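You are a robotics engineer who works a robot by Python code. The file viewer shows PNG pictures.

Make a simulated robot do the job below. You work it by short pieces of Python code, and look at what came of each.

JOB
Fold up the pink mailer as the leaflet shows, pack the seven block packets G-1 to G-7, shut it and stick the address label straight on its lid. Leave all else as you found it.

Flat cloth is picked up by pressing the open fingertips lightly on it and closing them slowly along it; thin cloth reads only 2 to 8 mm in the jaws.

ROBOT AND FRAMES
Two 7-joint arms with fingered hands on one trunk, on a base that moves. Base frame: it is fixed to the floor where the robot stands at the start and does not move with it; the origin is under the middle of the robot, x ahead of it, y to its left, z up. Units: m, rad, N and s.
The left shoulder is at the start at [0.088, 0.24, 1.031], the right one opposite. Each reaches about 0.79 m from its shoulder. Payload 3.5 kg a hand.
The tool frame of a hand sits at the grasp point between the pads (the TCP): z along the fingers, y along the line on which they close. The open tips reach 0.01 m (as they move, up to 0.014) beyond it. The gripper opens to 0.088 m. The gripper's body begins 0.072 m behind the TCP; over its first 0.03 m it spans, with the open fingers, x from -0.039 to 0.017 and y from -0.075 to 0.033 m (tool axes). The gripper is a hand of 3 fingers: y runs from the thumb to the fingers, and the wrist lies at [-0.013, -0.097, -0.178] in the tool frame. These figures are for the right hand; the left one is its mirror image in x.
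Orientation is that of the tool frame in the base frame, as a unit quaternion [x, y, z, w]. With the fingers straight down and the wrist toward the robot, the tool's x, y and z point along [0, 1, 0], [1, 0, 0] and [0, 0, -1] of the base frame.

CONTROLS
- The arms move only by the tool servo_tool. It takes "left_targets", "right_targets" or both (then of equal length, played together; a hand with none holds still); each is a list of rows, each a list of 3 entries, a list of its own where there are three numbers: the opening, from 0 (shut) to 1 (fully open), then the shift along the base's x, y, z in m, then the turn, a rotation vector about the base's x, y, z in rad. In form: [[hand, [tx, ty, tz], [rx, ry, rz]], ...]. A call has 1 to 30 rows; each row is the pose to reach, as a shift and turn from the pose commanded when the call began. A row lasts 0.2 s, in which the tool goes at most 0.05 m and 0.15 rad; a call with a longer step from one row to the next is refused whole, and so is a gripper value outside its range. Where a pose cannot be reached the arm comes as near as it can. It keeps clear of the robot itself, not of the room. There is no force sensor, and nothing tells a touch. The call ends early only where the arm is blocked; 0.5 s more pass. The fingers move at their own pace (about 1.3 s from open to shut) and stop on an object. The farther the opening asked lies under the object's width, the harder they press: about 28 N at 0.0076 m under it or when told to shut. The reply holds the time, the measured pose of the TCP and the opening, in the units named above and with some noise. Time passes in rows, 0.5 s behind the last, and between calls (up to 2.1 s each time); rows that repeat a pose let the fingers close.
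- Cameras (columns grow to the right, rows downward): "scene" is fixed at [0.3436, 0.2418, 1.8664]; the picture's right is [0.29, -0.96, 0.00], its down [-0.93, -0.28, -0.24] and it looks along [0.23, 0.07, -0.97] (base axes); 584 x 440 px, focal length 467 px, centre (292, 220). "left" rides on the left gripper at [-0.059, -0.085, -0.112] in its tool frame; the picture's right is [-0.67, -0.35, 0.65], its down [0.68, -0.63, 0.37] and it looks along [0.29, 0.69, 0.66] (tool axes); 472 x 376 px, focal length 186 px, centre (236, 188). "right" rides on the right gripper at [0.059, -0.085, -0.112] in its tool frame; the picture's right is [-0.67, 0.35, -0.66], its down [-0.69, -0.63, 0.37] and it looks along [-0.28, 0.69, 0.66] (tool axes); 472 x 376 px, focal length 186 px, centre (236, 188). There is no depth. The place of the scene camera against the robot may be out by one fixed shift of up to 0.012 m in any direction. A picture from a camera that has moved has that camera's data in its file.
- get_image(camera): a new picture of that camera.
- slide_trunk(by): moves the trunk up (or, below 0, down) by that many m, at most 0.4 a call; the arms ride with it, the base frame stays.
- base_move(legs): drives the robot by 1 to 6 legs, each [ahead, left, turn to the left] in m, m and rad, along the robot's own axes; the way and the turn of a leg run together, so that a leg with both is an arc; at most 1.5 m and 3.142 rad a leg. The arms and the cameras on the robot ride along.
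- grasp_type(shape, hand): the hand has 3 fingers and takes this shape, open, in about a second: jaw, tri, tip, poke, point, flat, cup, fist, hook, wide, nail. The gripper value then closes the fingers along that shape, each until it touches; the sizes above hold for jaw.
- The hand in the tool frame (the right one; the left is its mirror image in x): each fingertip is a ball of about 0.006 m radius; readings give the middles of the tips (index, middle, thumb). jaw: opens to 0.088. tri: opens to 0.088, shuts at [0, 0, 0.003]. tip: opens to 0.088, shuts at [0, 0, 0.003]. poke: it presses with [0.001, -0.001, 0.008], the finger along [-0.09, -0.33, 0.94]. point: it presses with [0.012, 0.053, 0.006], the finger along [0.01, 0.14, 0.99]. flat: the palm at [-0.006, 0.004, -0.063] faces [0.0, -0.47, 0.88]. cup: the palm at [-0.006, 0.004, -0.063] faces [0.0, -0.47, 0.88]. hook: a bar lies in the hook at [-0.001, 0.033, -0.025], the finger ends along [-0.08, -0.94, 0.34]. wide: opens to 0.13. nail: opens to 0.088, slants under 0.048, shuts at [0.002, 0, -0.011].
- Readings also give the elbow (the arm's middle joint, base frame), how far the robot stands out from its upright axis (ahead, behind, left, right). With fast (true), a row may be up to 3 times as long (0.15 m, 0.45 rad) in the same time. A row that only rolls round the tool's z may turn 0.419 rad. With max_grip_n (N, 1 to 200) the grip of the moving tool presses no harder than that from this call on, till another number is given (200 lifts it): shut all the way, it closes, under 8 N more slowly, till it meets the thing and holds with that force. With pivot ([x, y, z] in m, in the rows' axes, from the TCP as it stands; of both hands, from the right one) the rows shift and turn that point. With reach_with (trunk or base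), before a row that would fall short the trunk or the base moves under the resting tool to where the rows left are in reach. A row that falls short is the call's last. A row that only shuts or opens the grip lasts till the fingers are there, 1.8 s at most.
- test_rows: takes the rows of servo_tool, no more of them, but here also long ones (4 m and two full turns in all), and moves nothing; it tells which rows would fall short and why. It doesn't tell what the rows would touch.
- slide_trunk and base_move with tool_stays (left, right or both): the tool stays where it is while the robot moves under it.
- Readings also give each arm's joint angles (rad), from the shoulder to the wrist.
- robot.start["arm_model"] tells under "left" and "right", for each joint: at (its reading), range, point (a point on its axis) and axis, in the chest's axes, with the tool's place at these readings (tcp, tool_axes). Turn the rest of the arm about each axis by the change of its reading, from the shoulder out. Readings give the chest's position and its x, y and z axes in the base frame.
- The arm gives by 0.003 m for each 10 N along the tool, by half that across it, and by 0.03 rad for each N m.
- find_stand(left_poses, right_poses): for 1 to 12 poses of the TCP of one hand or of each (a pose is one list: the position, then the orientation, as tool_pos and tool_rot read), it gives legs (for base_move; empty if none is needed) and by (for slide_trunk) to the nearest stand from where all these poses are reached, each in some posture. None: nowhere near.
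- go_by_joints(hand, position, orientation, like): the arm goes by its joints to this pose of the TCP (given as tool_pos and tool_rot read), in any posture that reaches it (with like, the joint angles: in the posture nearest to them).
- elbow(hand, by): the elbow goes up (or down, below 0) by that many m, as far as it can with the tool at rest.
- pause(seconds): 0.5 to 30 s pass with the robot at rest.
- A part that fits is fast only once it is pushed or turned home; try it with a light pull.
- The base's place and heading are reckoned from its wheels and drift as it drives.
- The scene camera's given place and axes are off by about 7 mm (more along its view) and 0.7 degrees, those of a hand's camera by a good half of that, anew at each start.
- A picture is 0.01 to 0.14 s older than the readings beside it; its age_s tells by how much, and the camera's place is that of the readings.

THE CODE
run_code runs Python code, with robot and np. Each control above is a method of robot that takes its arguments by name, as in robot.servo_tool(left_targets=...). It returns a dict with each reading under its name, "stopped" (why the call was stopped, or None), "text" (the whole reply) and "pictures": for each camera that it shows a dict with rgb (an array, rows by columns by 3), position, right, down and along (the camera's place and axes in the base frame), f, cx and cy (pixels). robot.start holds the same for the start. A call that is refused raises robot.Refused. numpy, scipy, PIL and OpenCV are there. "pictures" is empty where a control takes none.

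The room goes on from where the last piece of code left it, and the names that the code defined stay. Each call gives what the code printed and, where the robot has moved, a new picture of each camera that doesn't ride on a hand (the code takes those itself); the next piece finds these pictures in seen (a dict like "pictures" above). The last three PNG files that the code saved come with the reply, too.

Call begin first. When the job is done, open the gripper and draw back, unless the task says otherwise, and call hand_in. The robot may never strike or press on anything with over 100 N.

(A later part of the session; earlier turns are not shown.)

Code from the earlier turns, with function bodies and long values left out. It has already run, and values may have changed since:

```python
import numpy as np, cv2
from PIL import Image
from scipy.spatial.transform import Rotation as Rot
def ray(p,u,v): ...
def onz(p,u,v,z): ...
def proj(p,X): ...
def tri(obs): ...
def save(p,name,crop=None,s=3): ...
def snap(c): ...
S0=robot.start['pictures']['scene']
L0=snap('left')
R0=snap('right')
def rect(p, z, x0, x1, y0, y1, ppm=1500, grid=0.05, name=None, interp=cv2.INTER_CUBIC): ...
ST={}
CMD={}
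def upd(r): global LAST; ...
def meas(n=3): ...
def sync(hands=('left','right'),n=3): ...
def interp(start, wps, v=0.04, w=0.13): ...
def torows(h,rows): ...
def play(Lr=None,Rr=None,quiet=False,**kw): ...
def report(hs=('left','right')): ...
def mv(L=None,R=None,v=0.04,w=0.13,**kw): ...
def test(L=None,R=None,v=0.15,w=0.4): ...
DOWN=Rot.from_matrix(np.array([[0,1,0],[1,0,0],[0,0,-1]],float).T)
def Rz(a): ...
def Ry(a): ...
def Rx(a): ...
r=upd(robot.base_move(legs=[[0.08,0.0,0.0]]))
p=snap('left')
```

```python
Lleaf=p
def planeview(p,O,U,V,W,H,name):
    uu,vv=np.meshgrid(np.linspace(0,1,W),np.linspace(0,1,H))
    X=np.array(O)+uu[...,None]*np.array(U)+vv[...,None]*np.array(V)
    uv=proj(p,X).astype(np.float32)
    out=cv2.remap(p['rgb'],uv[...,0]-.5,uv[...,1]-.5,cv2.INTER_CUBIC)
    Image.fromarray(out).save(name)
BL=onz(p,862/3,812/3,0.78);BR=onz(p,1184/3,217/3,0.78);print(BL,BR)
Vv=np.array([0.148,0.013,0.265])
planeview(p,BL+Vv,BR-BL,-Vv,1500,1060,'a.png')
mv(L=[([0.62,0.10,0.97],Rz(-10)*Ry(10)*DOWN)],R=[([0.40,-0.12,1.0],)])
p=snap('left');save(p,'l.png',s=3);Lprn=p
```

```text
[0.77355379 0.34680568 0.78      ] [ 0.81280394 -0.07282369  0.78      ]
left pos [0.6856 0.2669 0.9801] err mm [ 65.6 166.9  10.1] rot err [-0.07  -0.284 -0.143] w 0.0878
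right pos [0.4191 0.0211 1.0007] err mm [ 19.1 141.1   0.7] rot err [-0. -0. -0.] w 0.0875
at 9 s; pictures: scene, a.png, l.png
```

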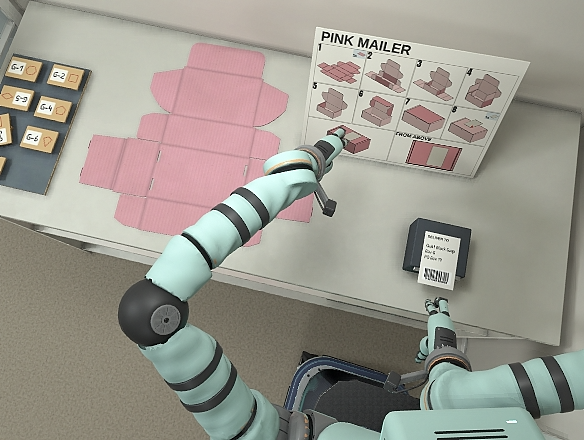

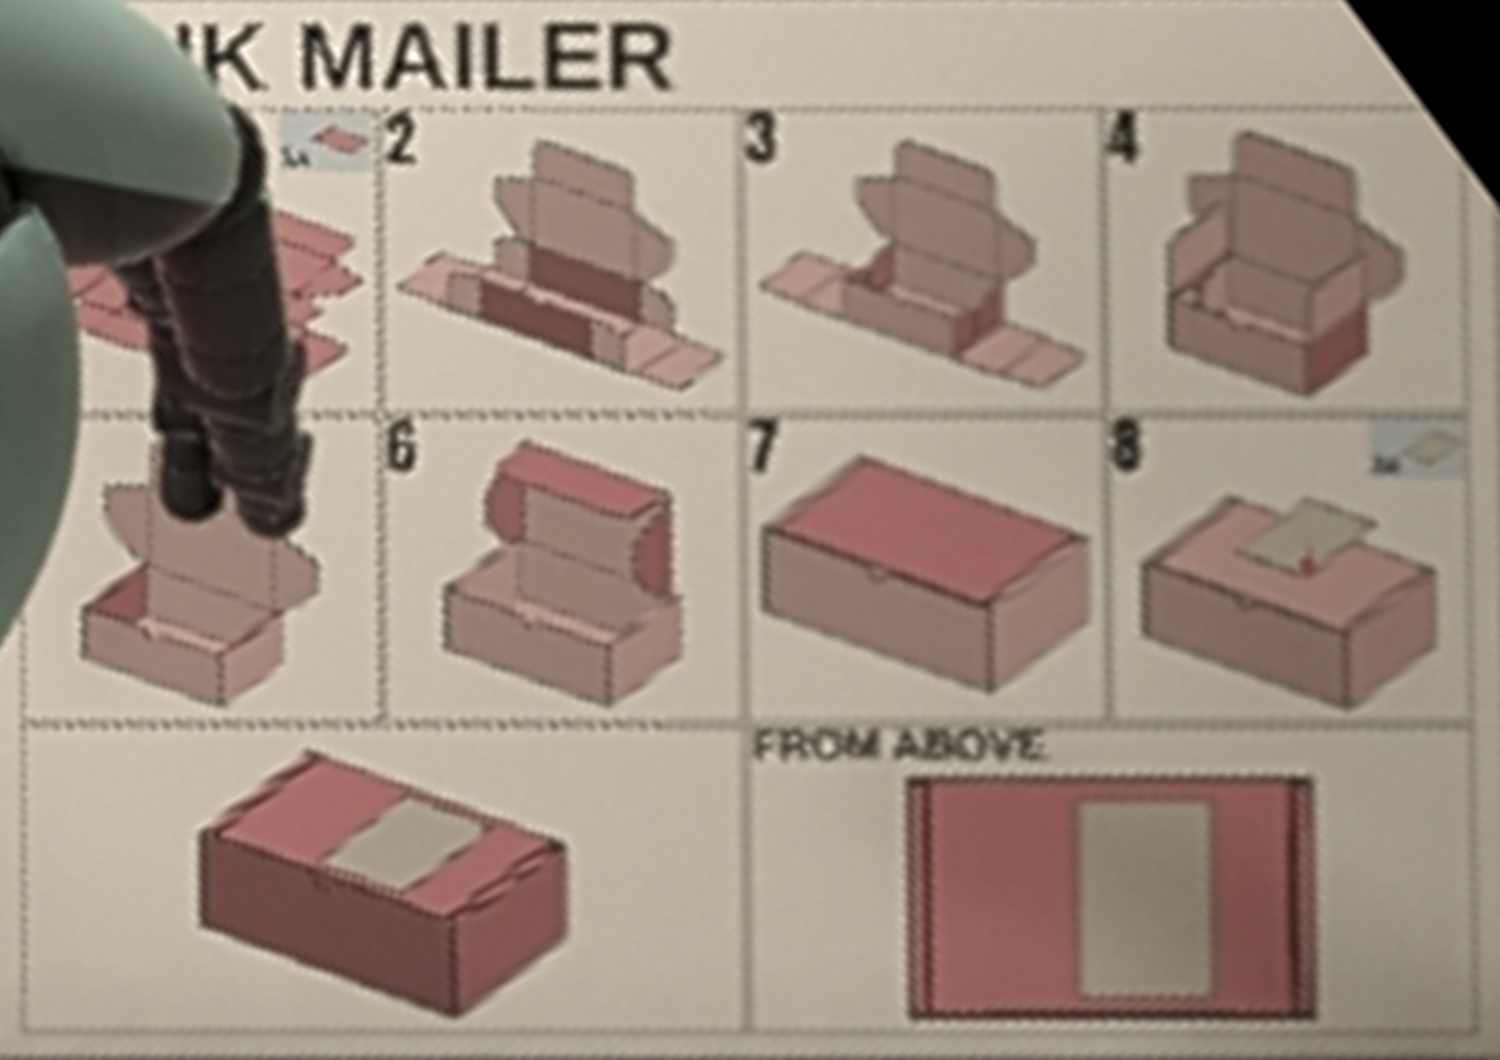

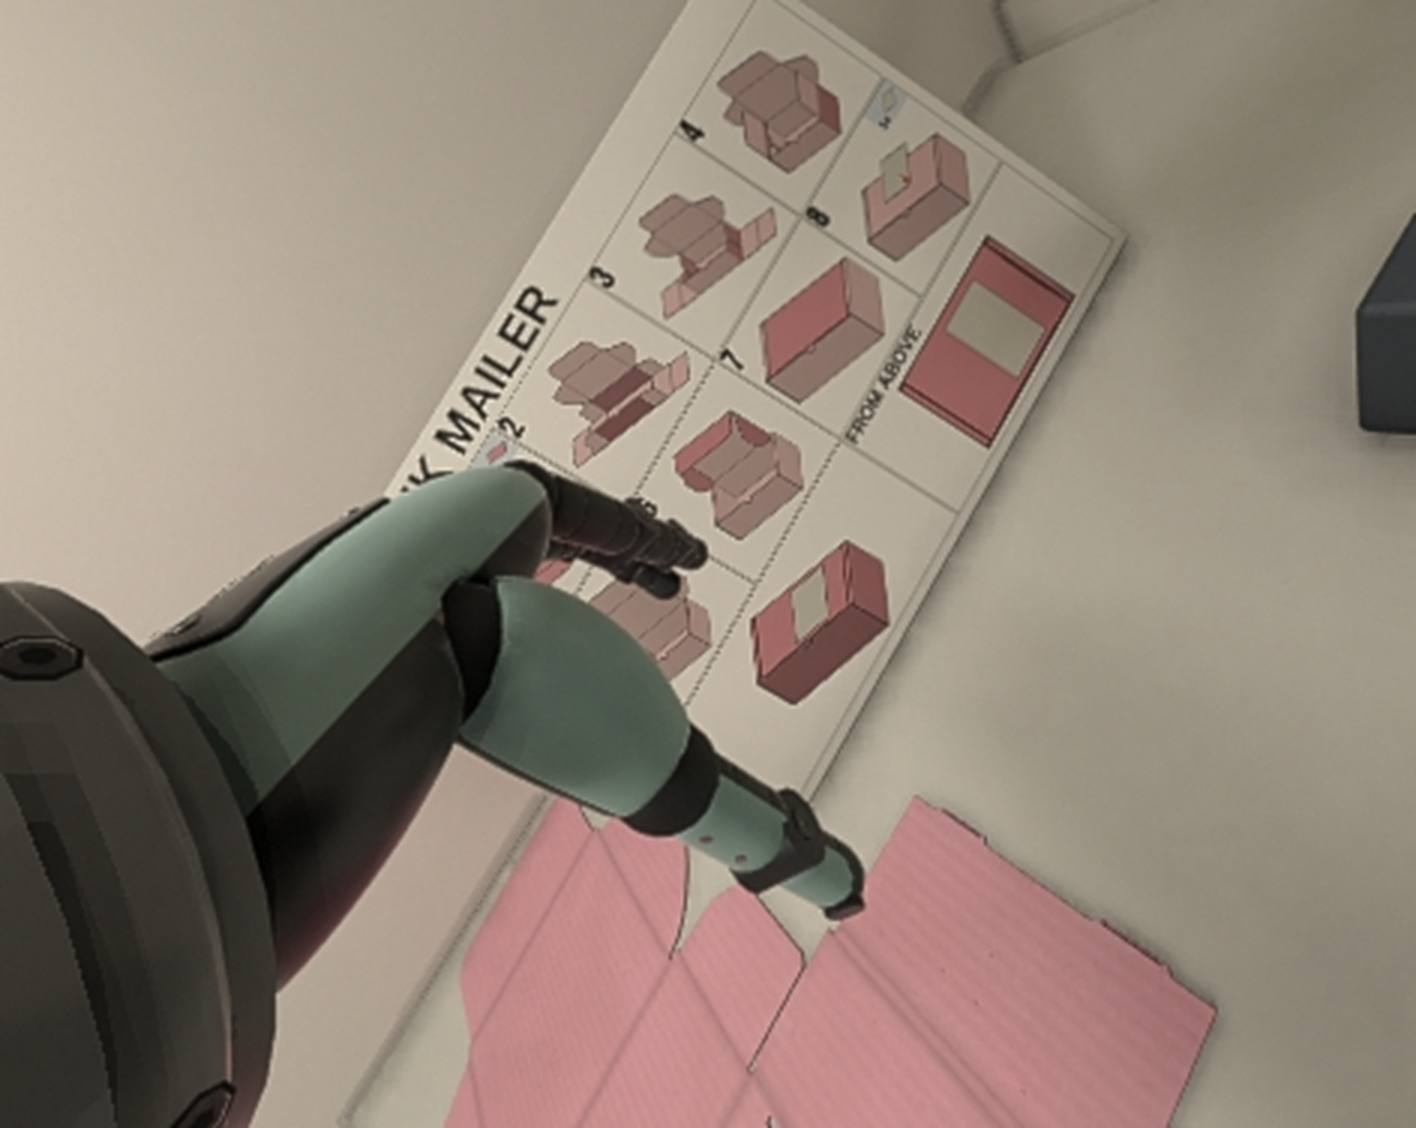

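```python
print(LAST['text']); print(LAST.keys())
```

```text
time_s: 9.4
left_tool_pos: [0.6856, 0.2669, 0.9801]
left_tool_rot: [0.809, 0.585, 0.035, 0.047]
left_grip_width: 0.0878
left_shape: jaw
left_fingertips: [[-0.005, 0.0494, 0.0021], [0.0084, 0.0497, 0.0032], [0.0002, -0.0499, 0.0009]]
left_joint angles: [-0.438, 2.436, 0.702, 1.7, 2.138, -0.63, 0.511]
left_elbow: [0.3155, 0.4266, 1.2111]
right_tool_pos: [0.4191, 0.0211, 1.0007]
right_tool_rot: [0.707, 0.707, -0.002, 0.0]
right_grip_width: 0.0875
right_shape: jaw
right_fingertips: [[0.0047, 0.049, 0.0017], [-0.0083, 0.0502, 0.0026], [-0.0001, -0.0499, 0.0014]]
right_joint angles: [2.447, 0.695, -1.281, 2.295, -2.182, 2.019, -1.676]
right_elbow: [0.4362, -0.2529, 1.2385]
right hand out of reach, approached as far as the arm can: row 1 (row 1: the arm would meet the robot's body; short by 0.026 m and 0.0 rad)
left joints allow a turn about the tool's z of: [0.873, -1.047]
right joints allow a turn about the tool's z of: [5.236, 0.0]
trunk travel left (down, up): [-0.124, 0.33]
robot x, y, heading: [0.0756, -0.0035, 0.002]
stands out: [0.669, 0.238, 0.507, 0.315]
chest position: [0.1389, 0.0013, 1.0379]
chest axes: [[0.9581, -0.0008, -0.2866], [0.0005, 1.0, -0.0012], [0.2866, 0.001, 0.9581]]
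dict_keys(['stopped', 'text', 'time_s', 'left_tool_pos', 'left_tool_rot', 'left_grip_width', 'left_shape', 'left_fingertips', 'left_joint angles', 'left_elbow', 'right_tool_pos', 'right_tool_rot', 'right_grip_width', 'right_shape', 'right_fingertips', 'right_joint angles', 'right_elbow', 'right hand out of reach, approached as far as the arm can', "left joints allow a turn about the tool's z of", "right joints allow a turn about the tool's z of", 'trunk travel left (down, up)', 'robot x, y, heading', 'stands out', 'chest position', 'chest axes', 'pictures'])
at 9 s; pictures: none, as the robot has not moved
```

```python
AM=robot.start['arm_model']
def fk(h,q,full=False):
    m=AM[h];R=np.eye(3);t=np.zeros(3);pts=[];axs=[]
    for i in range(7):
        a=np.array(m['axis'][i]);a=a/np.linalg.norm(a);c=np.array(m['point'][i])
        pts.append(R@c+t);axs.append(R@a)
        Ri=Rot.from_rotvec(a*(q[i]-m['at'][i])).as_matrix()
        t=R@(c-Ri@c)+t;R=R@Ri
    p=R@np.array(m['tcp'])+t;T=R@np.array(m['tool_axes']).T
    return (p,T,np.array(pts),np.array(axs)) if full else (p,T)
def chest(r=None):
    r=r or LAST
    return np.array(r['chest position']),np.array(r['chest axes']).T
def ik(h,pos,rot,q0,ch=None,it=80):
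    c,C=ch or chest()
    pt=C.T@(np.array(pos)-c);Tt=C.T@rot.as_matrix()
    rg=np.array(AM[h]['range']);q=np.array(q0,float)
    for k in range(it):
        p,T,pts,axs=fk(h,q,True)
        e=np.r_[pt-p,0.3*Rot.from_matrix(Tt@T.T).as_rotvec()]
        if np.linalg.norm(e)<3e-4: break
        J=np.vstack([np.cross(axs,p-pts).T,0.3*axs.T])
        dq=J.T@np.linalg.solve(J@J.T+1e-3*np.eye(6),e)
        dq*=min(1,0.4/np.abs(dq).max())
        q=np.clip(q+dq,rg[:,0]+.02,rg[:,1]-.02)
    return q,np.linalg.norm(e),C@pts[3]+c
def ikall(h,pos,rot,n=30,ch=None,show=8):
    rg=np.array(AM[h]['range']);out=[]
    rs=np.random.RandomState(0)
    for i in range(n):
        q,e,el=ik(h,pos,rot,rs.uniform(rg[:,0],rg[:,1]),ch)
        if e<1e-3: out.append((np.min(np.minimum(q-rg[:,0],rg[:,1]-q)),q,el))
    out.sort(key=lambda x:-x[0])
    for m,q,el in out[:show]: print(' margin %.2f'%m,np.round(q,2),'elbow',np.round(el,2))
    return out
def short(r): return [k+': '+str(r[k]) for k in r if 'reach' in k or 'block' in k or 'short' in k]
def play(Lr=None,Rr=None,quiet=False,**kw):
    n=max(len(Lr or []),len(Rr or []))
    D={}
    if Lr: D['left']=Lr+[Lr[-1]]*(n-len(Lr))
    if Rr: D['right']=Rr+[Rr[-1]]*(n-len(Rr))
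    i=0
    while i<n:
        j=min(n,i+30)
        while not all(max((x[1]*CMD[h][1].inv()).magnitude() for x in D[h][i:j])<2.9 for h in D): j-=1
        args={h+'_targets':torows(h,D[h][i:j]) for h in D}
        r=upd(robot.servo_tool(**args,**kw))
        for h in D: CMD[h]=list(D[h][j-1])
        if r['stopped'] or short(r):
            print('STOPPED:',r['stopped'],short(r),'(rows from %d of %d)'%(i,n)); sync(tuple(D)); report(tuple(D))
            raise RuntimeError('move fell short')
        i=j
    if not quiet: report(tuple(D))
    return True
sync()
c,C=chest()
for h in('left','right'):
    p,T=fk(h,LAST[h+'_joint angles']);print(C@p+c,ST[h][0])
print('left');ikall('left',[0.6,0.12,0.8],DOWN);
print('right');ikall('right',[0.6,-0.12,0.8],DOWN);
print('left side');ikall('left',[0.6,0.15,0.8],Rz(-90)*DOWN);
print('right side');ikall('right',[0.6,-0.15,0.8],Rz(90)*DOWN);
```

```text
[0.68253455 0.26494621 0.98397128] [0.6856 0.2669 0.9801]
[0.41628321 0.01860945 1.00261781] [0.4191 0.021  1.0006]
left
 margin 0.39 [ 0.72  0.05 -0.16  2.13  0.84 -2.46  1.27] elbow [0.33 0.22 0.76]
 margin 0.38 [ 0.88  0.53 -0.48  2.14  1.21 -2.35  1.74] elbow [0.38 0.34 0.82]
 margin 0.37 [ 0.99  0.71 -0.65  2.14  1.27 -2.2   1.85] elbow [0.4  0.38 0.87]
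 margin 0.37 [ 1.02  0.76 -0.7   2.15  1.28 -2.16  1.88] elbow [0.41 0.38 0.88]
 margin 0.19 [ 0.79  0.32 -0.33  2.13  2.33  2.46  2.81] elbow [0.36 0.29 0.79]
 margin 0.07 [ 0.71 -0.33  0.06  2.13  1.89  2.27  2.23] elbow [0.3  0.12 0.77]
 margin 0.02 [ 0.71 -0.38  0.1   2.13  0.33 -2.23  0.66] elbow [0.3  0.11 0.78]
 margin 0.02 [ 0.71 -0.38  0.1   2.13  0.33 -2.23  0.66] elbow [0.3  0.11 0.78]
right
 margin 0.39 [ 0.73  0.03 -0.16  2.13  0.83 -2.46  1.25] elbow [ 0.33 -0.22  0.76]
 margin 0.38 [ 0.88  0.53 -0.48  2.14  1.21 -2.36  1.75] elbow [ 0.38 -0.34  0.82]
 margin 0.37 [ 0.99  0.71 -0.65  2.14  1.27 -2.21  1.86] elbow [ 0.4  -0.38  0.86]
 margin 0.37 [ 1.02  0.75 -0.69  2.14  1.28 -2.17  1.88] elbow [ 0.41 -0.38  0.88]
 margin 0.19 [ 0.79  0.32 -0.33  2.13  2.33  2.46  2.81] elbow [ 0.36 -0.29  0.79]
 margin 0.07 [ 0.71 -0.33  0.06  2.12  1.89  2.27  2.23] elbow [ 0.3  -0.12  0.77]
 margin 0.02 [ 0.71 -0.38  0.09  2.12  0.33 -2.23  0.66] elbow [ 0.3  -0.11  0.78]
 margin 0.02 [ 0.71 -0.38  0.09  2.12  0.33 -2.23  0.66] elbow [ 0.3  -0.11  0.78]
left side
 margin 0.78 [ 0.97  0.82 -0.42  1.74  2.09 -1.8  -0.2 ] elbow [0.39 0.41 0.89]
 margin 0.76 [ 1.01  0.9  -0.52  1.74  2.1  -1.68 -0.26] elbow [0.4  0.42 0.91]
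 margin 0.75 [ 1.83  1.21 -1.77  1.76 -1.02  0.83  1.84] elbow [0.42 0.43 1.1 ]
 margin 0.75 [ 1.82  1.21 -1.75  1.76 -1.04  0.84  1.85] elbow [0.42 0.43 1.09]
 margin 0.67 [ 1.23  1.11 -0.91  1.75  2.2  -1.32 -0.44] elbow [0.41 0.45 0.98]
 margin 0.24 [ 1.9   1.2  -1.87  1.76  2.62 -0.79 -0.94] elbow [0.43 0.42 1.11]
 margin 0.22 [ 2.22  1.06 -2.34  1.75 -0.32  0.64  1.39] elbow [0.44 0.38 1.16]
 margin 0.02 [ 2.31  0.97 -2.51  1.74 -2.84 -0.64 -1.65] elbow [0.44 0.35 1.18]
right side
 margin 0.78 [ 0.97  0.82 -0.42  1.74  2.08 -1.81 -0.2 ] elbow [ 0.39 -0.41  0.88]
 margin 0.76 [ 1.01  0.9  -0.53  1.74  2.1  -1.68 -0.25] elbow [ 0.4  -0.42  0.91]
 margin 0.75 [ 1.84  1.21 -1.79  1.76 -1.01  0.82  1.83] elbow [ 0.42 -0.43  1.1 ]
 margin 0.75 [ 1.82  1.21 -1.75  1.76 -1.04  0.84  1.85] elbow [ 0.42 -0.43  1.09]
 margin 0.67 [ 1.23  1.11 -0.91  1.75  2.19 -1.32 -0.43] elbow [ 0.41 -0.45  0.98]
 margin 0.24 [ 1.91  1.2  -1.88  1.76  2.62 -0.78 -0.94] elbow [ 0.43 -0.42  1.11]
 margin 0.22 [ 2.22  1.06 -2.35  1.75 -0.32  0.64  1.39] elbow [ 0.44 -0.38  1.16]
 margin 0.02 [ 2.31  0.97 -2.51  1.74 -2.84 -0.64 -1.65] elbow [ 0.44 -0.35  1.18]
at 11 s; pictures: scene
```

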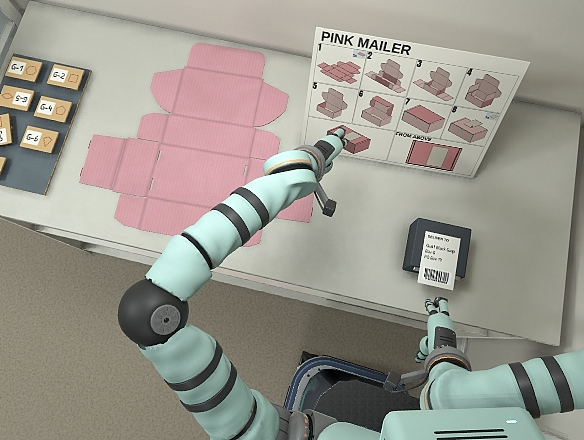

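```python
mv(L=[([0.50,0.38,1.0],DOWN)])
r=upd(robot.slide_trunk(by=0.12));print(r['text'])
sync()
def manifold(h,pos,rot,q0,ch=None,step=0.25,n=24):
    rg=np.array(AM[h]['range'])
    q0,e,el=ik(h,pos,rot,q0,ch)
    res=[(q0,el)]
    for sgn in(1,-1):
        q=q0.copy();prev=None;lst=[]
        for k in range(n):
            p,T,pts,axs=fk(h,q,True)
            J=np.vstack([np.cross(axs,p-pts).T,0.3*axs.T]);nv=np.linalg.svd(J)[2][-1]
            if prev is None: nv*=sgn
            elif nv@prev<0: nv=-nv
            prev=nv
            q2,e,el=ik(h,pos,rot,q+nv*step,ch)
            if e>1e-3 or np.linalg.norm(q2-q)<step*.3: break
            q=q2;lst.append((q,el))
        res=res+lst if sgn==1 else lst[::-1]+res
    return res
for q,el in manifold('left',[0.6,0.12,0.8],DOWN,[1.02,0.76,-0.7,2.15,1.28,-2.16,1.88],step=0.4): print(np.round(q,2),np.round(el,2))
print()
for q,el in manifold('left',[0.6,0.12,0.8],DOWN,[1.82,1.21,-1.75,1.76,-1.04,0.84,0],step=0.4): print(np.round(q,2),np.round(el,2))
```

```text
left pos [0.4993 0.379  0.9988] err mm [-0.7 -1.  -1.2] rot err [-0.003 -0.006 -0.006] w 0.0878
time_s: 14.6
left_tool_pos: [0.5007, 0.3794, 1.1176]
left_tool_rot: [0.71, 0.705, 0.001, 0.0]
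left_grip_width: 0.0878
left_shape: jaw
left_fingertips: [[-0.005, 0.0494, 0.0021], [0.0084, 0.0497, 0.0032], [0.0002, -0.0499, 0.0009]]
left_joint angles: [-0.049, 1.789, 0.504, 2.105, 1.96, -1.436, 1.07]
left_elbow: [0.1564, 0.5344, 1.2383]
right_tool_pos: [0.419, 0.0193, 1.1186]
right_tool_rot: [0.707, 0.707, -0.004, 0.0]
right_grip_width: 0.0875
right_shape: jaw
right_fingertips: [[0.0047, 0.049, 0.0017], [-0.0083, 0.0502, 0.0026], [-0.0001, -0.0499, 0.0014]]
right_joint angles: [2.389, 0.717, -1.541, 2.22, -2.063, 1.651, -1.625]
right_elbow: [0.3618, -0.26, 1.4021]
trunk travel left (down, up): [-0.244, 0.21]
robot x, y, heading: [0.0755, -0.0035, 0.002]
stands out: [0.484, 0.238, 0.606, 0.326]
chest position: [0.0867, 0.0023, 1.1693]
chest axes: [[0.9929, -0.0007, -0.1193], [0.0005, 1.0, -0.0017], [0.1193, 0.0016, 0.9929]]
[ 0.42 -0.34  0.11  1.7   0.1  -1.54  0.42] [0.23 0.13 0.9 ]
[ 0.42 -0.14 -0.07  1.7   0.26 -1.62  0.66] [0.24 0.19 0.89]
[ 0.45  0.07 -0.26  1.71  0.41 -1.66  0.9 ] [0.25 0.24 0.89]
[ 0.52  0.27 -0.45  1.71  0.56 -1.67  1.13] [0.28 0.29 0.9 ]
[ 0.63  0.46 -0.65  1.72  0.69 -1.63  1.34] [0.3  0.34 0.94]
[ 0.77  0.61 -0.89  1.72  0.78 -1.56  1.54] [0.33 0.37 0.98]
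[ 0.95  0.72 -1.15  1.73  0.85 -1.45  1.71] [0.36 0.38 1.03]
[ 1.15  0.78 -1.42  1.74  0.89 -1.33  1.87] [0.39 0.38 1.07]
[ 1.36  0.79 -1.69  1.74  0.9  -1.21  2.03] [0.41 0.36 1.12]
[ 1.56  0.74 -1.95  1.73  0.89 -1.07  2.19] [0.43 0.34 1.16]
[ 1.73  0.64 -2.2   1.73  0.86 -0.92  2.37] [0.44 0.3  1.2 ]
[ 1.87  0.51 -2.42  1.72  0.79 -0.78  2.59] [0.44 0.25 1.23]
[ 1.95  0.41 -2.55  1.72  0.72 -0.7   2.75] [0.44 0.22 1.24]

[ 1.51  0.75 -1.89  1.73 -2.84  1.1  -1.59] [0.43 0.35 1.15]
[ 1.64  0.7  -2.07  1.73 -2.8   1.   -1.4 ] [0.44 0.32 1.18]
[ 1.79  0.6  -2.28  1.72 -2.76  0.87 -1.15] [0.44 0.28 1.21]
[ 1.91  0.47 -2.47  1.72 -2.76  0.75 -0.88] [0.44 0.24 1.24]
[ 1.95  0.41 -2.55  1.72 -2.78  0.7  -0.75] [0.44 0.22 1.24]
at 16 s; pictures: scene
```

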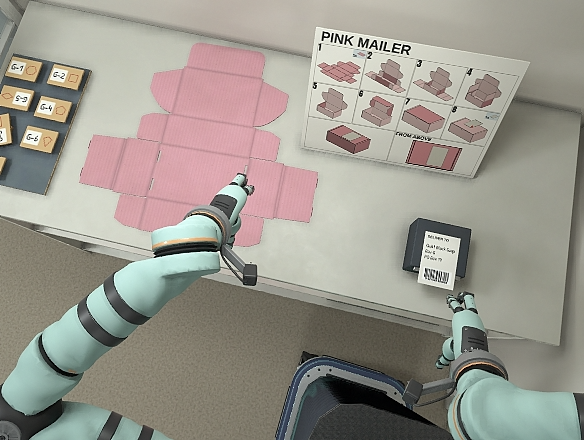

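```python
QN=[0.8,0.6,-0.9,1.9,0.8,-1.7,1.5]
for h,y in(('left',0.25),('right',-0.15)):
    q,e,el=ik(h,[0.52,y,1.02],DOWN,QN);print(h,np.round(q,2),e,el)
def gbj(h,pos,rot,like):
    r=upd(robot.go_by_joints(hand=h,position=[float(x) for x in pos],orientation=[float(x) for x in rot.as_quat()],like=[float(x) for x in like]))
    if r['stopped'] or short(r): print('STOP',r['stopped'],short(r)); sync((h,))
    else: CMD[h]=[np.array(pos,float),rot,CMD[h][2]]
    report((h,));print(r[h+'_joint angles'],r[h+'_elbow'])
q,e,el=ik('left',[0.56,0.27,1.05],DOWN,QN)
gbj('left',[0.56,0.27,1.05],DOWN,q)
r=upd(robot.base_move(legs=[[0,0.3,0]]));print(r['stopped'],r['robot x, y, heading']);sync()
```

```text
left [ 0.73  1.15 -0.34  2.32  1.62 -2.02  1.67] 5.798371544488127e-05 [0.28583572 0.48995927 1.08788138]
right [ 0.97  0.82 -0.56  2.3   1.72 -2.46  2.11] 5.36218608952314e-05 [ 0.36418691 -0.40737952  1.0591756 ]
left pos [0.5615 0.27   1.0516] err mm [1.5 0.  1.6] rot err [ 0.001 -0.001  0.001] w 0.0878
[0.871, 1.227, -0.387, 2.161, 1.676, -1.925, 1.539] [0.2999, 0.4919, 1.1217]
None [0.0777, 0.2951, -0.005]
at 22 s; pictures: scene
```

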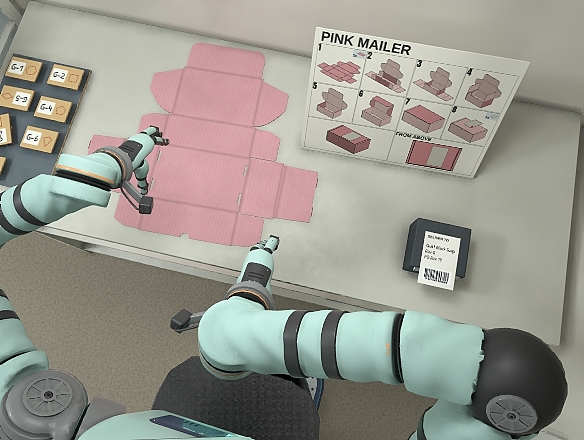

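```python
q,e,el=ik('right',[0.56,0.05,1.05],DOWN,QN)
gbj('right',[0.56,0.05,1.05],DOWN,q)
mv(L=[([0.50,0.72,1.08],Rz(50)*DOWN)])
p=snap('left');save(p,'l.png',s=2.5)
```

```text
right pos [0.559  0.0496 1.0501] err mm [-1.  -0.4  0.1] rot err [ 0.    -0.003  0.001] w 0.0879
[0.92, 1.15, -0.429, 2.168, 1.672, -2.004, 1.625] [0.3154, -0.1851, 1.1165]
left pos [0.5015 0.721  1.0793] err mm [ 1.5  1.  -0.7] rot err [ 0.002 -0.001  0.002] w 0.0878
at 29 s; pictures: scene, l.png
```

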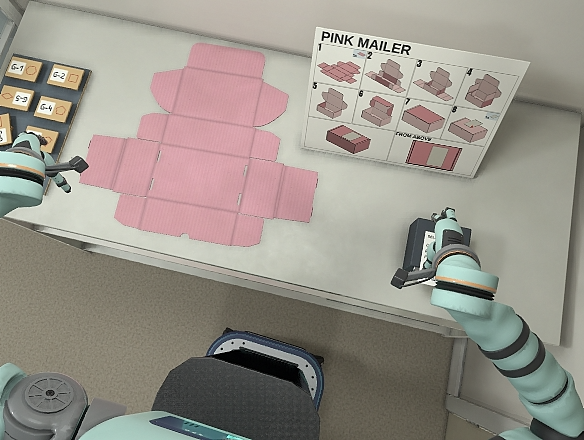

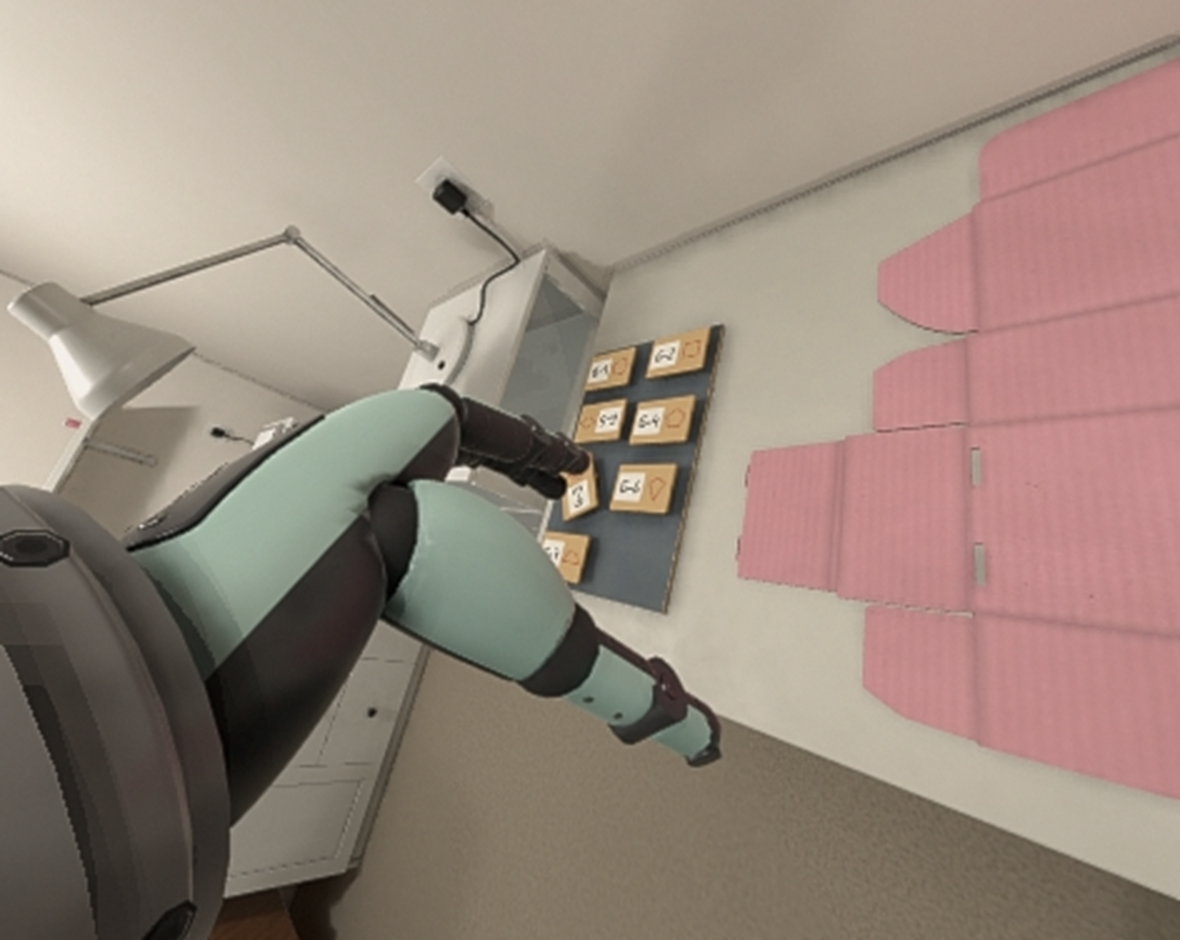

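```python
Lleft=p
mv(L=[([0.54,0.55,1.05],DOWN)])
r=upd(robot.base_move(legs=[[0.0,0.23,0.0],[0.0,0,0.075]]));print(r['stopped'],r['robot x, y, heading']);sync()
print(LAST['text'])
```

```text
left pos [0.5403 0.5515 1.0495] err mm [ 0.3  1.5 -0.5] rot err [ 0.001  0.007 -0.003] w 0.0878
None [0.08, 0.519, 0.078]
time_s: 35.1
left_tool_pos: [0.5182, 0.8128, 1.0494]
left_tool_rot: [0.68, 0.733, -0.002, -0.002]
left_grip_width: 0.0878
left_shape: jaw
left_fingertips: [[-0.005, 0.0494, 0.0021], [0.0084, 0.0497, 0.0032], [0.0002, -0.0499, 0.0009]]
left_joint angles: [0.867, 1.246, -0.403, 2.232, 1.695, -1.941, 1.613]
left_elbow: [0.2535, 1.0318, 1.1289]
right_tool_pos: [0.5762, 0.3132, 1.0493]
right_tool_rot: [0.679, 0.734, 0.001, 0.001]
right_grip_width: 0.0879
right_shape: jaw
right_fingertips: [[0.0047, 0.049, 0.0017], [-0.0083, 0.0502, 0.0026], [-0.0001, -0.0499, 0.0014]]
right_joint angles: [0.918, 1.15, -0.429, 2.168, 1.67, -2.004, 1.625]
right_elbow: [0.3502, 0.0653, 1.1162]
trunk travel left (down, up): [-0.247, 0.208]
robot x, y, heading: [0.08, 0.519, 0.078]
stands out: [0.546, 0.241, 0.568, 0.552]
chest position: [0.0861, 0.5197, 1.1701]
chest axes: [[0.99, 0.0774, -0.1181], [-0.078, 0.997, -0.0001], [0.1177, 0.0093, 0.993]]
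at 35 s; pictures: scene
```

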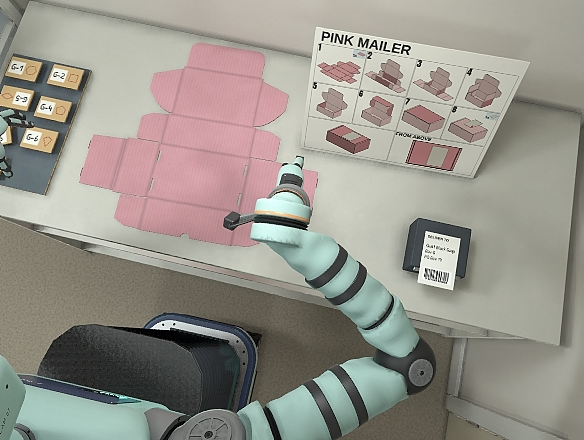

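```python
VIEWS=[]
def shot(h):
    r=robot.get_image(camera=h);p=r['pictures'][h];p['h']=h;return p
def settle(): upd(robot.pause(seconds=0.5))
mv(R=[([0.52,0.20,1.05],DOWN)],quiet=True)
for pos,rot in [([0.52,0.72,1.0],Rz(10)*Ry(10)*DOWN),([0.58,0.70,0.92],Rz(-20)*Ry(15)*DOWN),([0.66,0.72,0.93],Rz(-60)*Ry(10)*DOWN),([0.70,0.68,1.0],Rz(-90)*Ry(15)*DOWN),([0.62,0.62,0.90],Rz(-30)*Ry(-10)*DOWN),([0.56,0.60,0.90],Rz(20)*DOWN)]:
    mv(L=[(pos,rot)],quiet=True);settle();VIEWS.append(shot('left'))
mv(L=[([0.50,0.85,1.05],DOWN)],quiet=True)
for pos,rot in [([0.55,0.40,1.0],Rz(0)*Ry(10)*DOWN),([0.60,0.43,0.92],Rz(30)*Ry(15)*DOWN),([0.67,0.44,0.93],Rz(70)*Ry(10)*DOWN),([0.70,0.48,1.0],Rz(95)*Ry(15)*DOWN),([0.63,0.52,0.90],Rz(40)*Ry(-10)*DOWN),([0.57,0.53,0.90],Rz(-10)*DOWN)]:
    mv(R=[(pos,rot)],quiet=True);settle();VIEWS.append(shot('right'))
mv(R=[([0.52,0.20,1.05],DOWN)],quiet=True)
def mosaic(ps,name,cols=3):
    ims=[p['rgb'] if isinstance(p,dict) else p for p in ps]
    while len(ims)%cols: ims.append(np.zeros_like(ims[0]))
    Image.fromarray(np.vstack([np.hstack(ims[i:i+cols]) for i in range(0,len(ims),cols)])).save(name)
mosaic(VIEWS,'a.png')
print(robot.get_image(camera='left').keys())
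```

```text
dict_keys(['stopped', 'text', 'taken', 'pictures'])
at 71 s; pictures: scene, a.png
```

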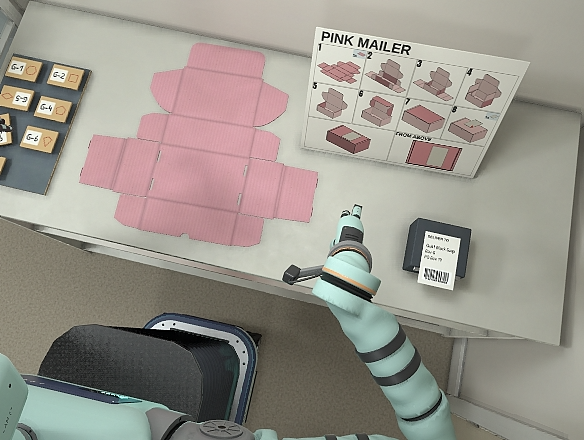

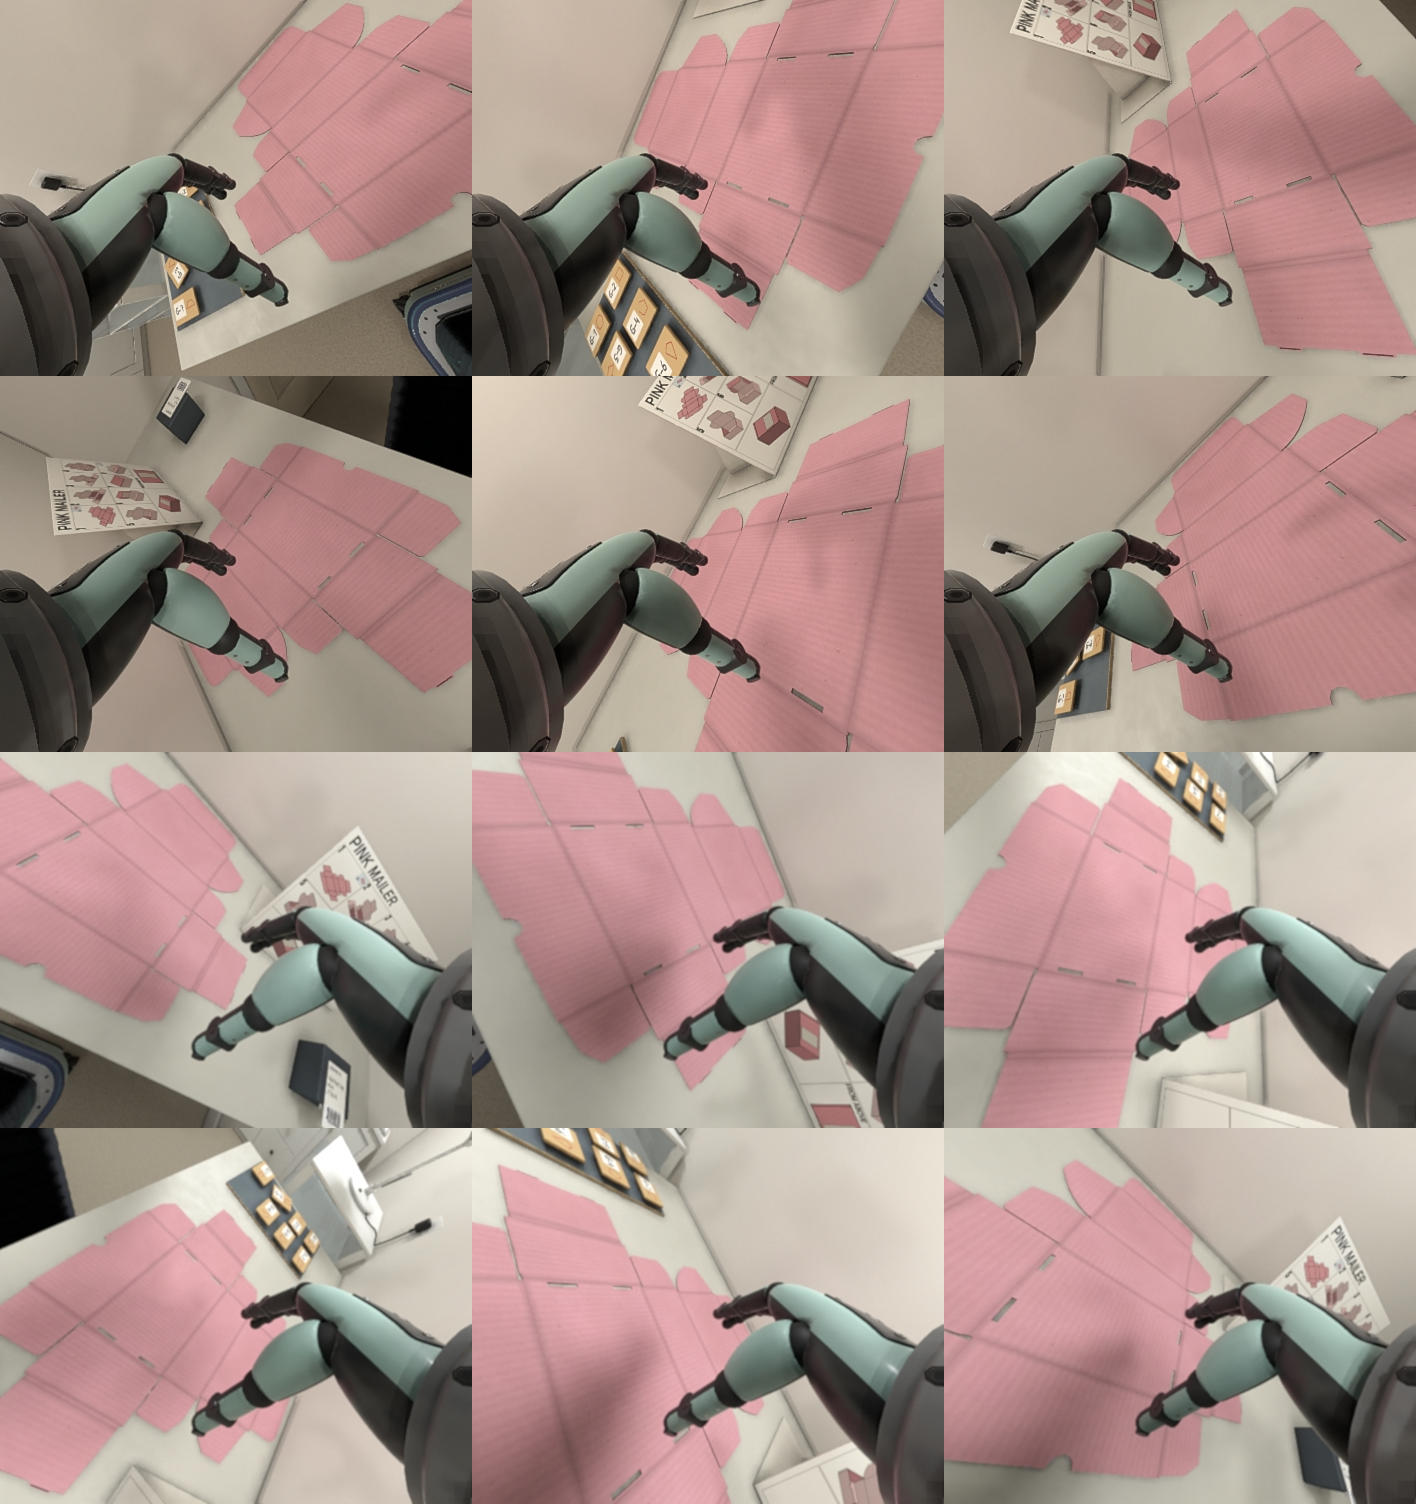

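```python
from scipy import ndimage as ndi
from scipy.optimize import least_squares
from scipy.spatial import cKDTree
S1=snap('scene');S1['h']='scene'
def pinkness(rgb):
    a=rgb.astype(float);return (a[...,0]-a[...,1])/(a[...,0]+a[...,1]+20)
def outline(p,thr=0.085):
    k=pinkness(p['rgb']);U=4
    ku=cv2.resize(k,None,fx=U,fy=U,interpolation=cv2.INTER_LINEAR)
    br=cv2.resize(p['rgb'][...,0].astype(float),None,fx=U,fy=U,interpolation=cv2.INTER_LINEAR)
    m=((ku>thr)&(br>70))
    m=ndi.binary_closing(m,iterations=5,border_value=0)
    lab,n=ndi.label(m);sz=ndi.sum(m,lab,range(1,n+1));m=lab==(np.argmax(sz)+1)
    cs,_=cv2.findContours(m.astype(np.uint8),cv2.RETR_EXTERNAL,cv2.CHAIN_APPROX_NONE)
    c=max(cs,key=len)[:,0,:].astype(float);c=(c+.5)/U
    return c
hm={}
for h in('left','right'):
    st=np.stack([pinkness(p['rgb']) for p in VIEWS if p['h']==h]);dk=np.stack([p['rgb'][...,0] for p in VIEWS if p['h']==h])
    m=np.all((st<-0.01)|(dk<105),0); m=ndi.binary_closing(m,iterations=3); hm[h]=ndi.binary_dilation(m,iterations=9)
def campose(p,x):
    M=np.array([p['right'],p['down'],p['along']]).T
    u,_,vt=np.linalg.svd(M);M=u@vt
    q=dict(p);M2=M@Rot.from_rotvec(x[3:]).as_matrix()
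    q['position']=np.array(p['position'])+M@x[:3];q['right'],q['down'],q['along']=M2.T
    return q
def onzv(p,uv,z):
    d=np.array(p['along'])+np.outer((uv[:,0]-p['cx'])/p['f'],p['right'])+np.outer((uv[:,1]-p['cy'])/p['f'],p['down'])
    o=np.array(p['position']);t=(z-o[2])/d[:,2];return o+d*t[:,None],t
cS=outline(S1);cS=ndi.gaussian_filter1d(cS,4,axis=0,mode='wrap')
OC=[]
for p in VIEWS:
    c=outline(p)[::6];ok=(c[:,0]>4)&(c[:,0]<468)&(c[:,1]>4)&(c[:,1]<372);c=c[ok]
    c=c[~hm[p['h']][c[:,1].astype(int),c[:,0].astype(int)]];OC.append(c)
NV=len(VIEWS)
def resid(x):
    z=x[18];ref,_=onzv(campose(S1,x[:6]),cS,z);ref=ref[:,:2]
    tg=np.roll(ref,-3,0)-np.roll(ref,3,0);tg/=np.linalg.norm(tg,axis=1)[:,None];nn=np.c_[tg[:,1],-tg[:,0]]
    T=cKDTree(ref);out=[]
    for i,(p,c) in enumerate(zip(VIEWS,OC)):
        xx=(x[6:12] if p['h']=='left' else x[12:18])+x[20+6*i:26+6*i]
        q=campose(p,xx);X,t=onzv(q,c,z);d,j=T.query(X[:,:2])
        e=np.sum((X[:,:2]-ref[j])*nn[j],1)-x[19]
        sig=np.hypot(0.0007,t*t/(q['position'][2]-z)/186*0.5)
        out.append(np.arcsinh(e/sig)*0.5)
    out+= [x[:3]/0.015,x[3:6]/0.02,x[6:9]/0.003,x[9:12]/0.005,x[12:15]/0.003,x[15:18]/0.005,(x[20:].reshape(-1,6)/([0.0006]*3+[0.002]*3)).ravel()]
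    return np.concatenate(out)
x0=np.zeros(20+6*NV);x0[18]=0.78
sol=least_squares(resid,x0,x_scale=0.01,diff_step=None,max_nfev=40)
x=sol.x;print(np.round(x[:20],4),sol.cost,len(sol.fun));print(np.round(x[20:].reshape(-1,6)*1000,1))
cov=np.linalg.inv(sol.jac.T@sol.jac);print(np.round(np.sqrt(np.diag(cov))[:20],4))
```

```text
[ 4.200e-03  1.900e-03  1.540e-02 -3.800e-03  9.000e-04  6.100e-03
 -2.900e-03 -5.000e-03  3.100e-03 -8.000e-03 -2.000e-04 -2.900e-03
 -7.000e-04 -3.200e-03  1.900e-03  4.000e-03  1.700e-03  5.700e-03
  7.846e-01  1.000e-03] 134.00686368446182 5247
[[ 0.1 -0.1  0.2 -1.3  0.1  0.5]
 [-0.2  0.4 -0.4 -0.8 -0.2  0.4]
 [ 0.  -0.6 -0.   0.7  0.5 -1.3]
 [ 0.2 -0.4 -0.5  1.9  0.9 -0.6]
 [ 0.1  0.7 -0.6 -0.8 -0.2  1. ]
 [-0.3 -0.3  1.4 -1.1 -1.1 -0.5]
 [ 0.4 -0.2 -0.2 -0.2  0.2  0.9]
 [-0.6 -0.2  0.2  1.5 -0.9  0.4]
 [-0.3  0.1 -0.4 -0.1 -0.7  0.3]
 [-0.2 -0.1 -0.6  0.9 -0.9  1. ]
 [ 0.4  0.6 -0.  -1.6  0.9 -1.2]
 [ 0.3 -0.2  1.1  0.1  1.7 -0.4]]
[0.002  0.0018 0.0034 0.0016 0.0016 0.0021 0.0007 0.0006 0.0009 0.0017
 0.0013 0.0018 0.0004 0.0007 0.0009 0.0017 0.0012 0.0018 0.0012 0.0001]
at 71 s; pictures: none, as the robot has not moved
```

```python
CAL={'scene':x[:6].copy(),'left':x[6:12].copy(),'right':x[12:18].copy()}
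ZS=x[18]
def cal(p,h=None):
    h=h or p['h'];q=campose(p,CAL[h]);q['h']=h;return q
def snap(h):
    return cal(robot.get_image(camera=h)['pictures'][h],h)
CV=[campose(p,CAL[p['h']]+x[20+6*i:26+6*i]) for i,p in enumerate(VIEWS)]
S1c=cal(S1)
BOX=[np.array([0.628,0.565,ZS]),6.6]
def B(u,v,w=0.0): return BOX[0]+Rz(BOX[1]).apply([u,v,w])
def toB(X): return Rz(BOX[1]).inv().apply(np.asarray(X)-BOX[0])
def rectB(p,w,u0,u1,v0,v1,ppm=2000,grid=0.05,name=None,raw=False):
    H=int((u1-u0)*ppm);W=int((v1-v0)*ppm)
    us=u1-(np.arange(H)+.5)/ppm; vs=v1-(np.arange(W)+.5)/ppm
    X=np.stack(list(np.meshgrid(us,vs,indexing='ij'))+[np.full((H,W),w)],-1)
    X=X@Rz(BOX[1]).as_matrix().T+BOX[0]
    uv=proj(p,X).astype(np.float32);z=(X-p['position'])@p['along']
    uv[z<0.01]=-50
    out=cv2.remap(p['rgb'],uv[...,0]-.5,uv[...,1]-.5,cv2.INTER_CUBIC)
    if raw: return out,uv,z
    gridB(out,u0,u1,v0,v1,ppm,grid)
    if name: Image.fromarray(out).save(name)
    return out
def gridB(out,u0,u1,v0,v1,ppm,grid):
    if not grid: return
    for a in np.arange(np.ceil(u0/grid)*grid,u1,grid):
        r=int(round((u1-a)*ppm)); cv2.putText(out,'%.2f'%a,(2,r+4),0,.45,(0,0,255),1)
        for b in np.arange(np.ceil(v0/grid)*grid,v1,grid):
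            cv2.drawMarker(out,(int(round((v1-b)*ppm)),r),(0,0,255),cv2.MARKER_CROSS,5,1)
    for b in np.arange(np.ceil(v0/grid)*grid,v1,grid):
        cv2.putText(out,'%.2f'%b,(int((v1-b)*ppm)-16,14),0,.45,(0,0,255),1)
def comp(ps,w,u0,u1,v0,v1,ppm,grid,name):
    acc=0;ws=0
    for p in ps:
        o,uv,z=rectB(p,w,u0,u1,v0,v1,ppm,raw=True)
        ok=(uv[...,0]>2)&(uv[...,0]<469)&(uv[...,1]>2)&(uv[...,1]<373)
        ok&=~hm[p['h']][np.clip(uv[...,1],0,375).astype(int),np.clip(uv[...,0],0,471).astype(int)]
        wt=ndi.gaussian_filter(ndi.binary_erosion(ok,iterations=10).astype(float),5)*ok/np.maximum(z,.05)**6*(1 if p['h']=='left' else .3)
        acc=acc+o*wt[...,None];ws=ws+wt
    out=np.clip(acc/(ws[...,None]+1e-9),0,255).astype(np.uint8);gridB(out,u0,u1,v0,v1,ppm,grid);Image.fromarray(out).save(name);return out
o=comp(CV,0,-0.22,0.40,-0.32,0.32,2400,0.05,'a.png')
```

```text
at 71 s; pictures: a.png
```

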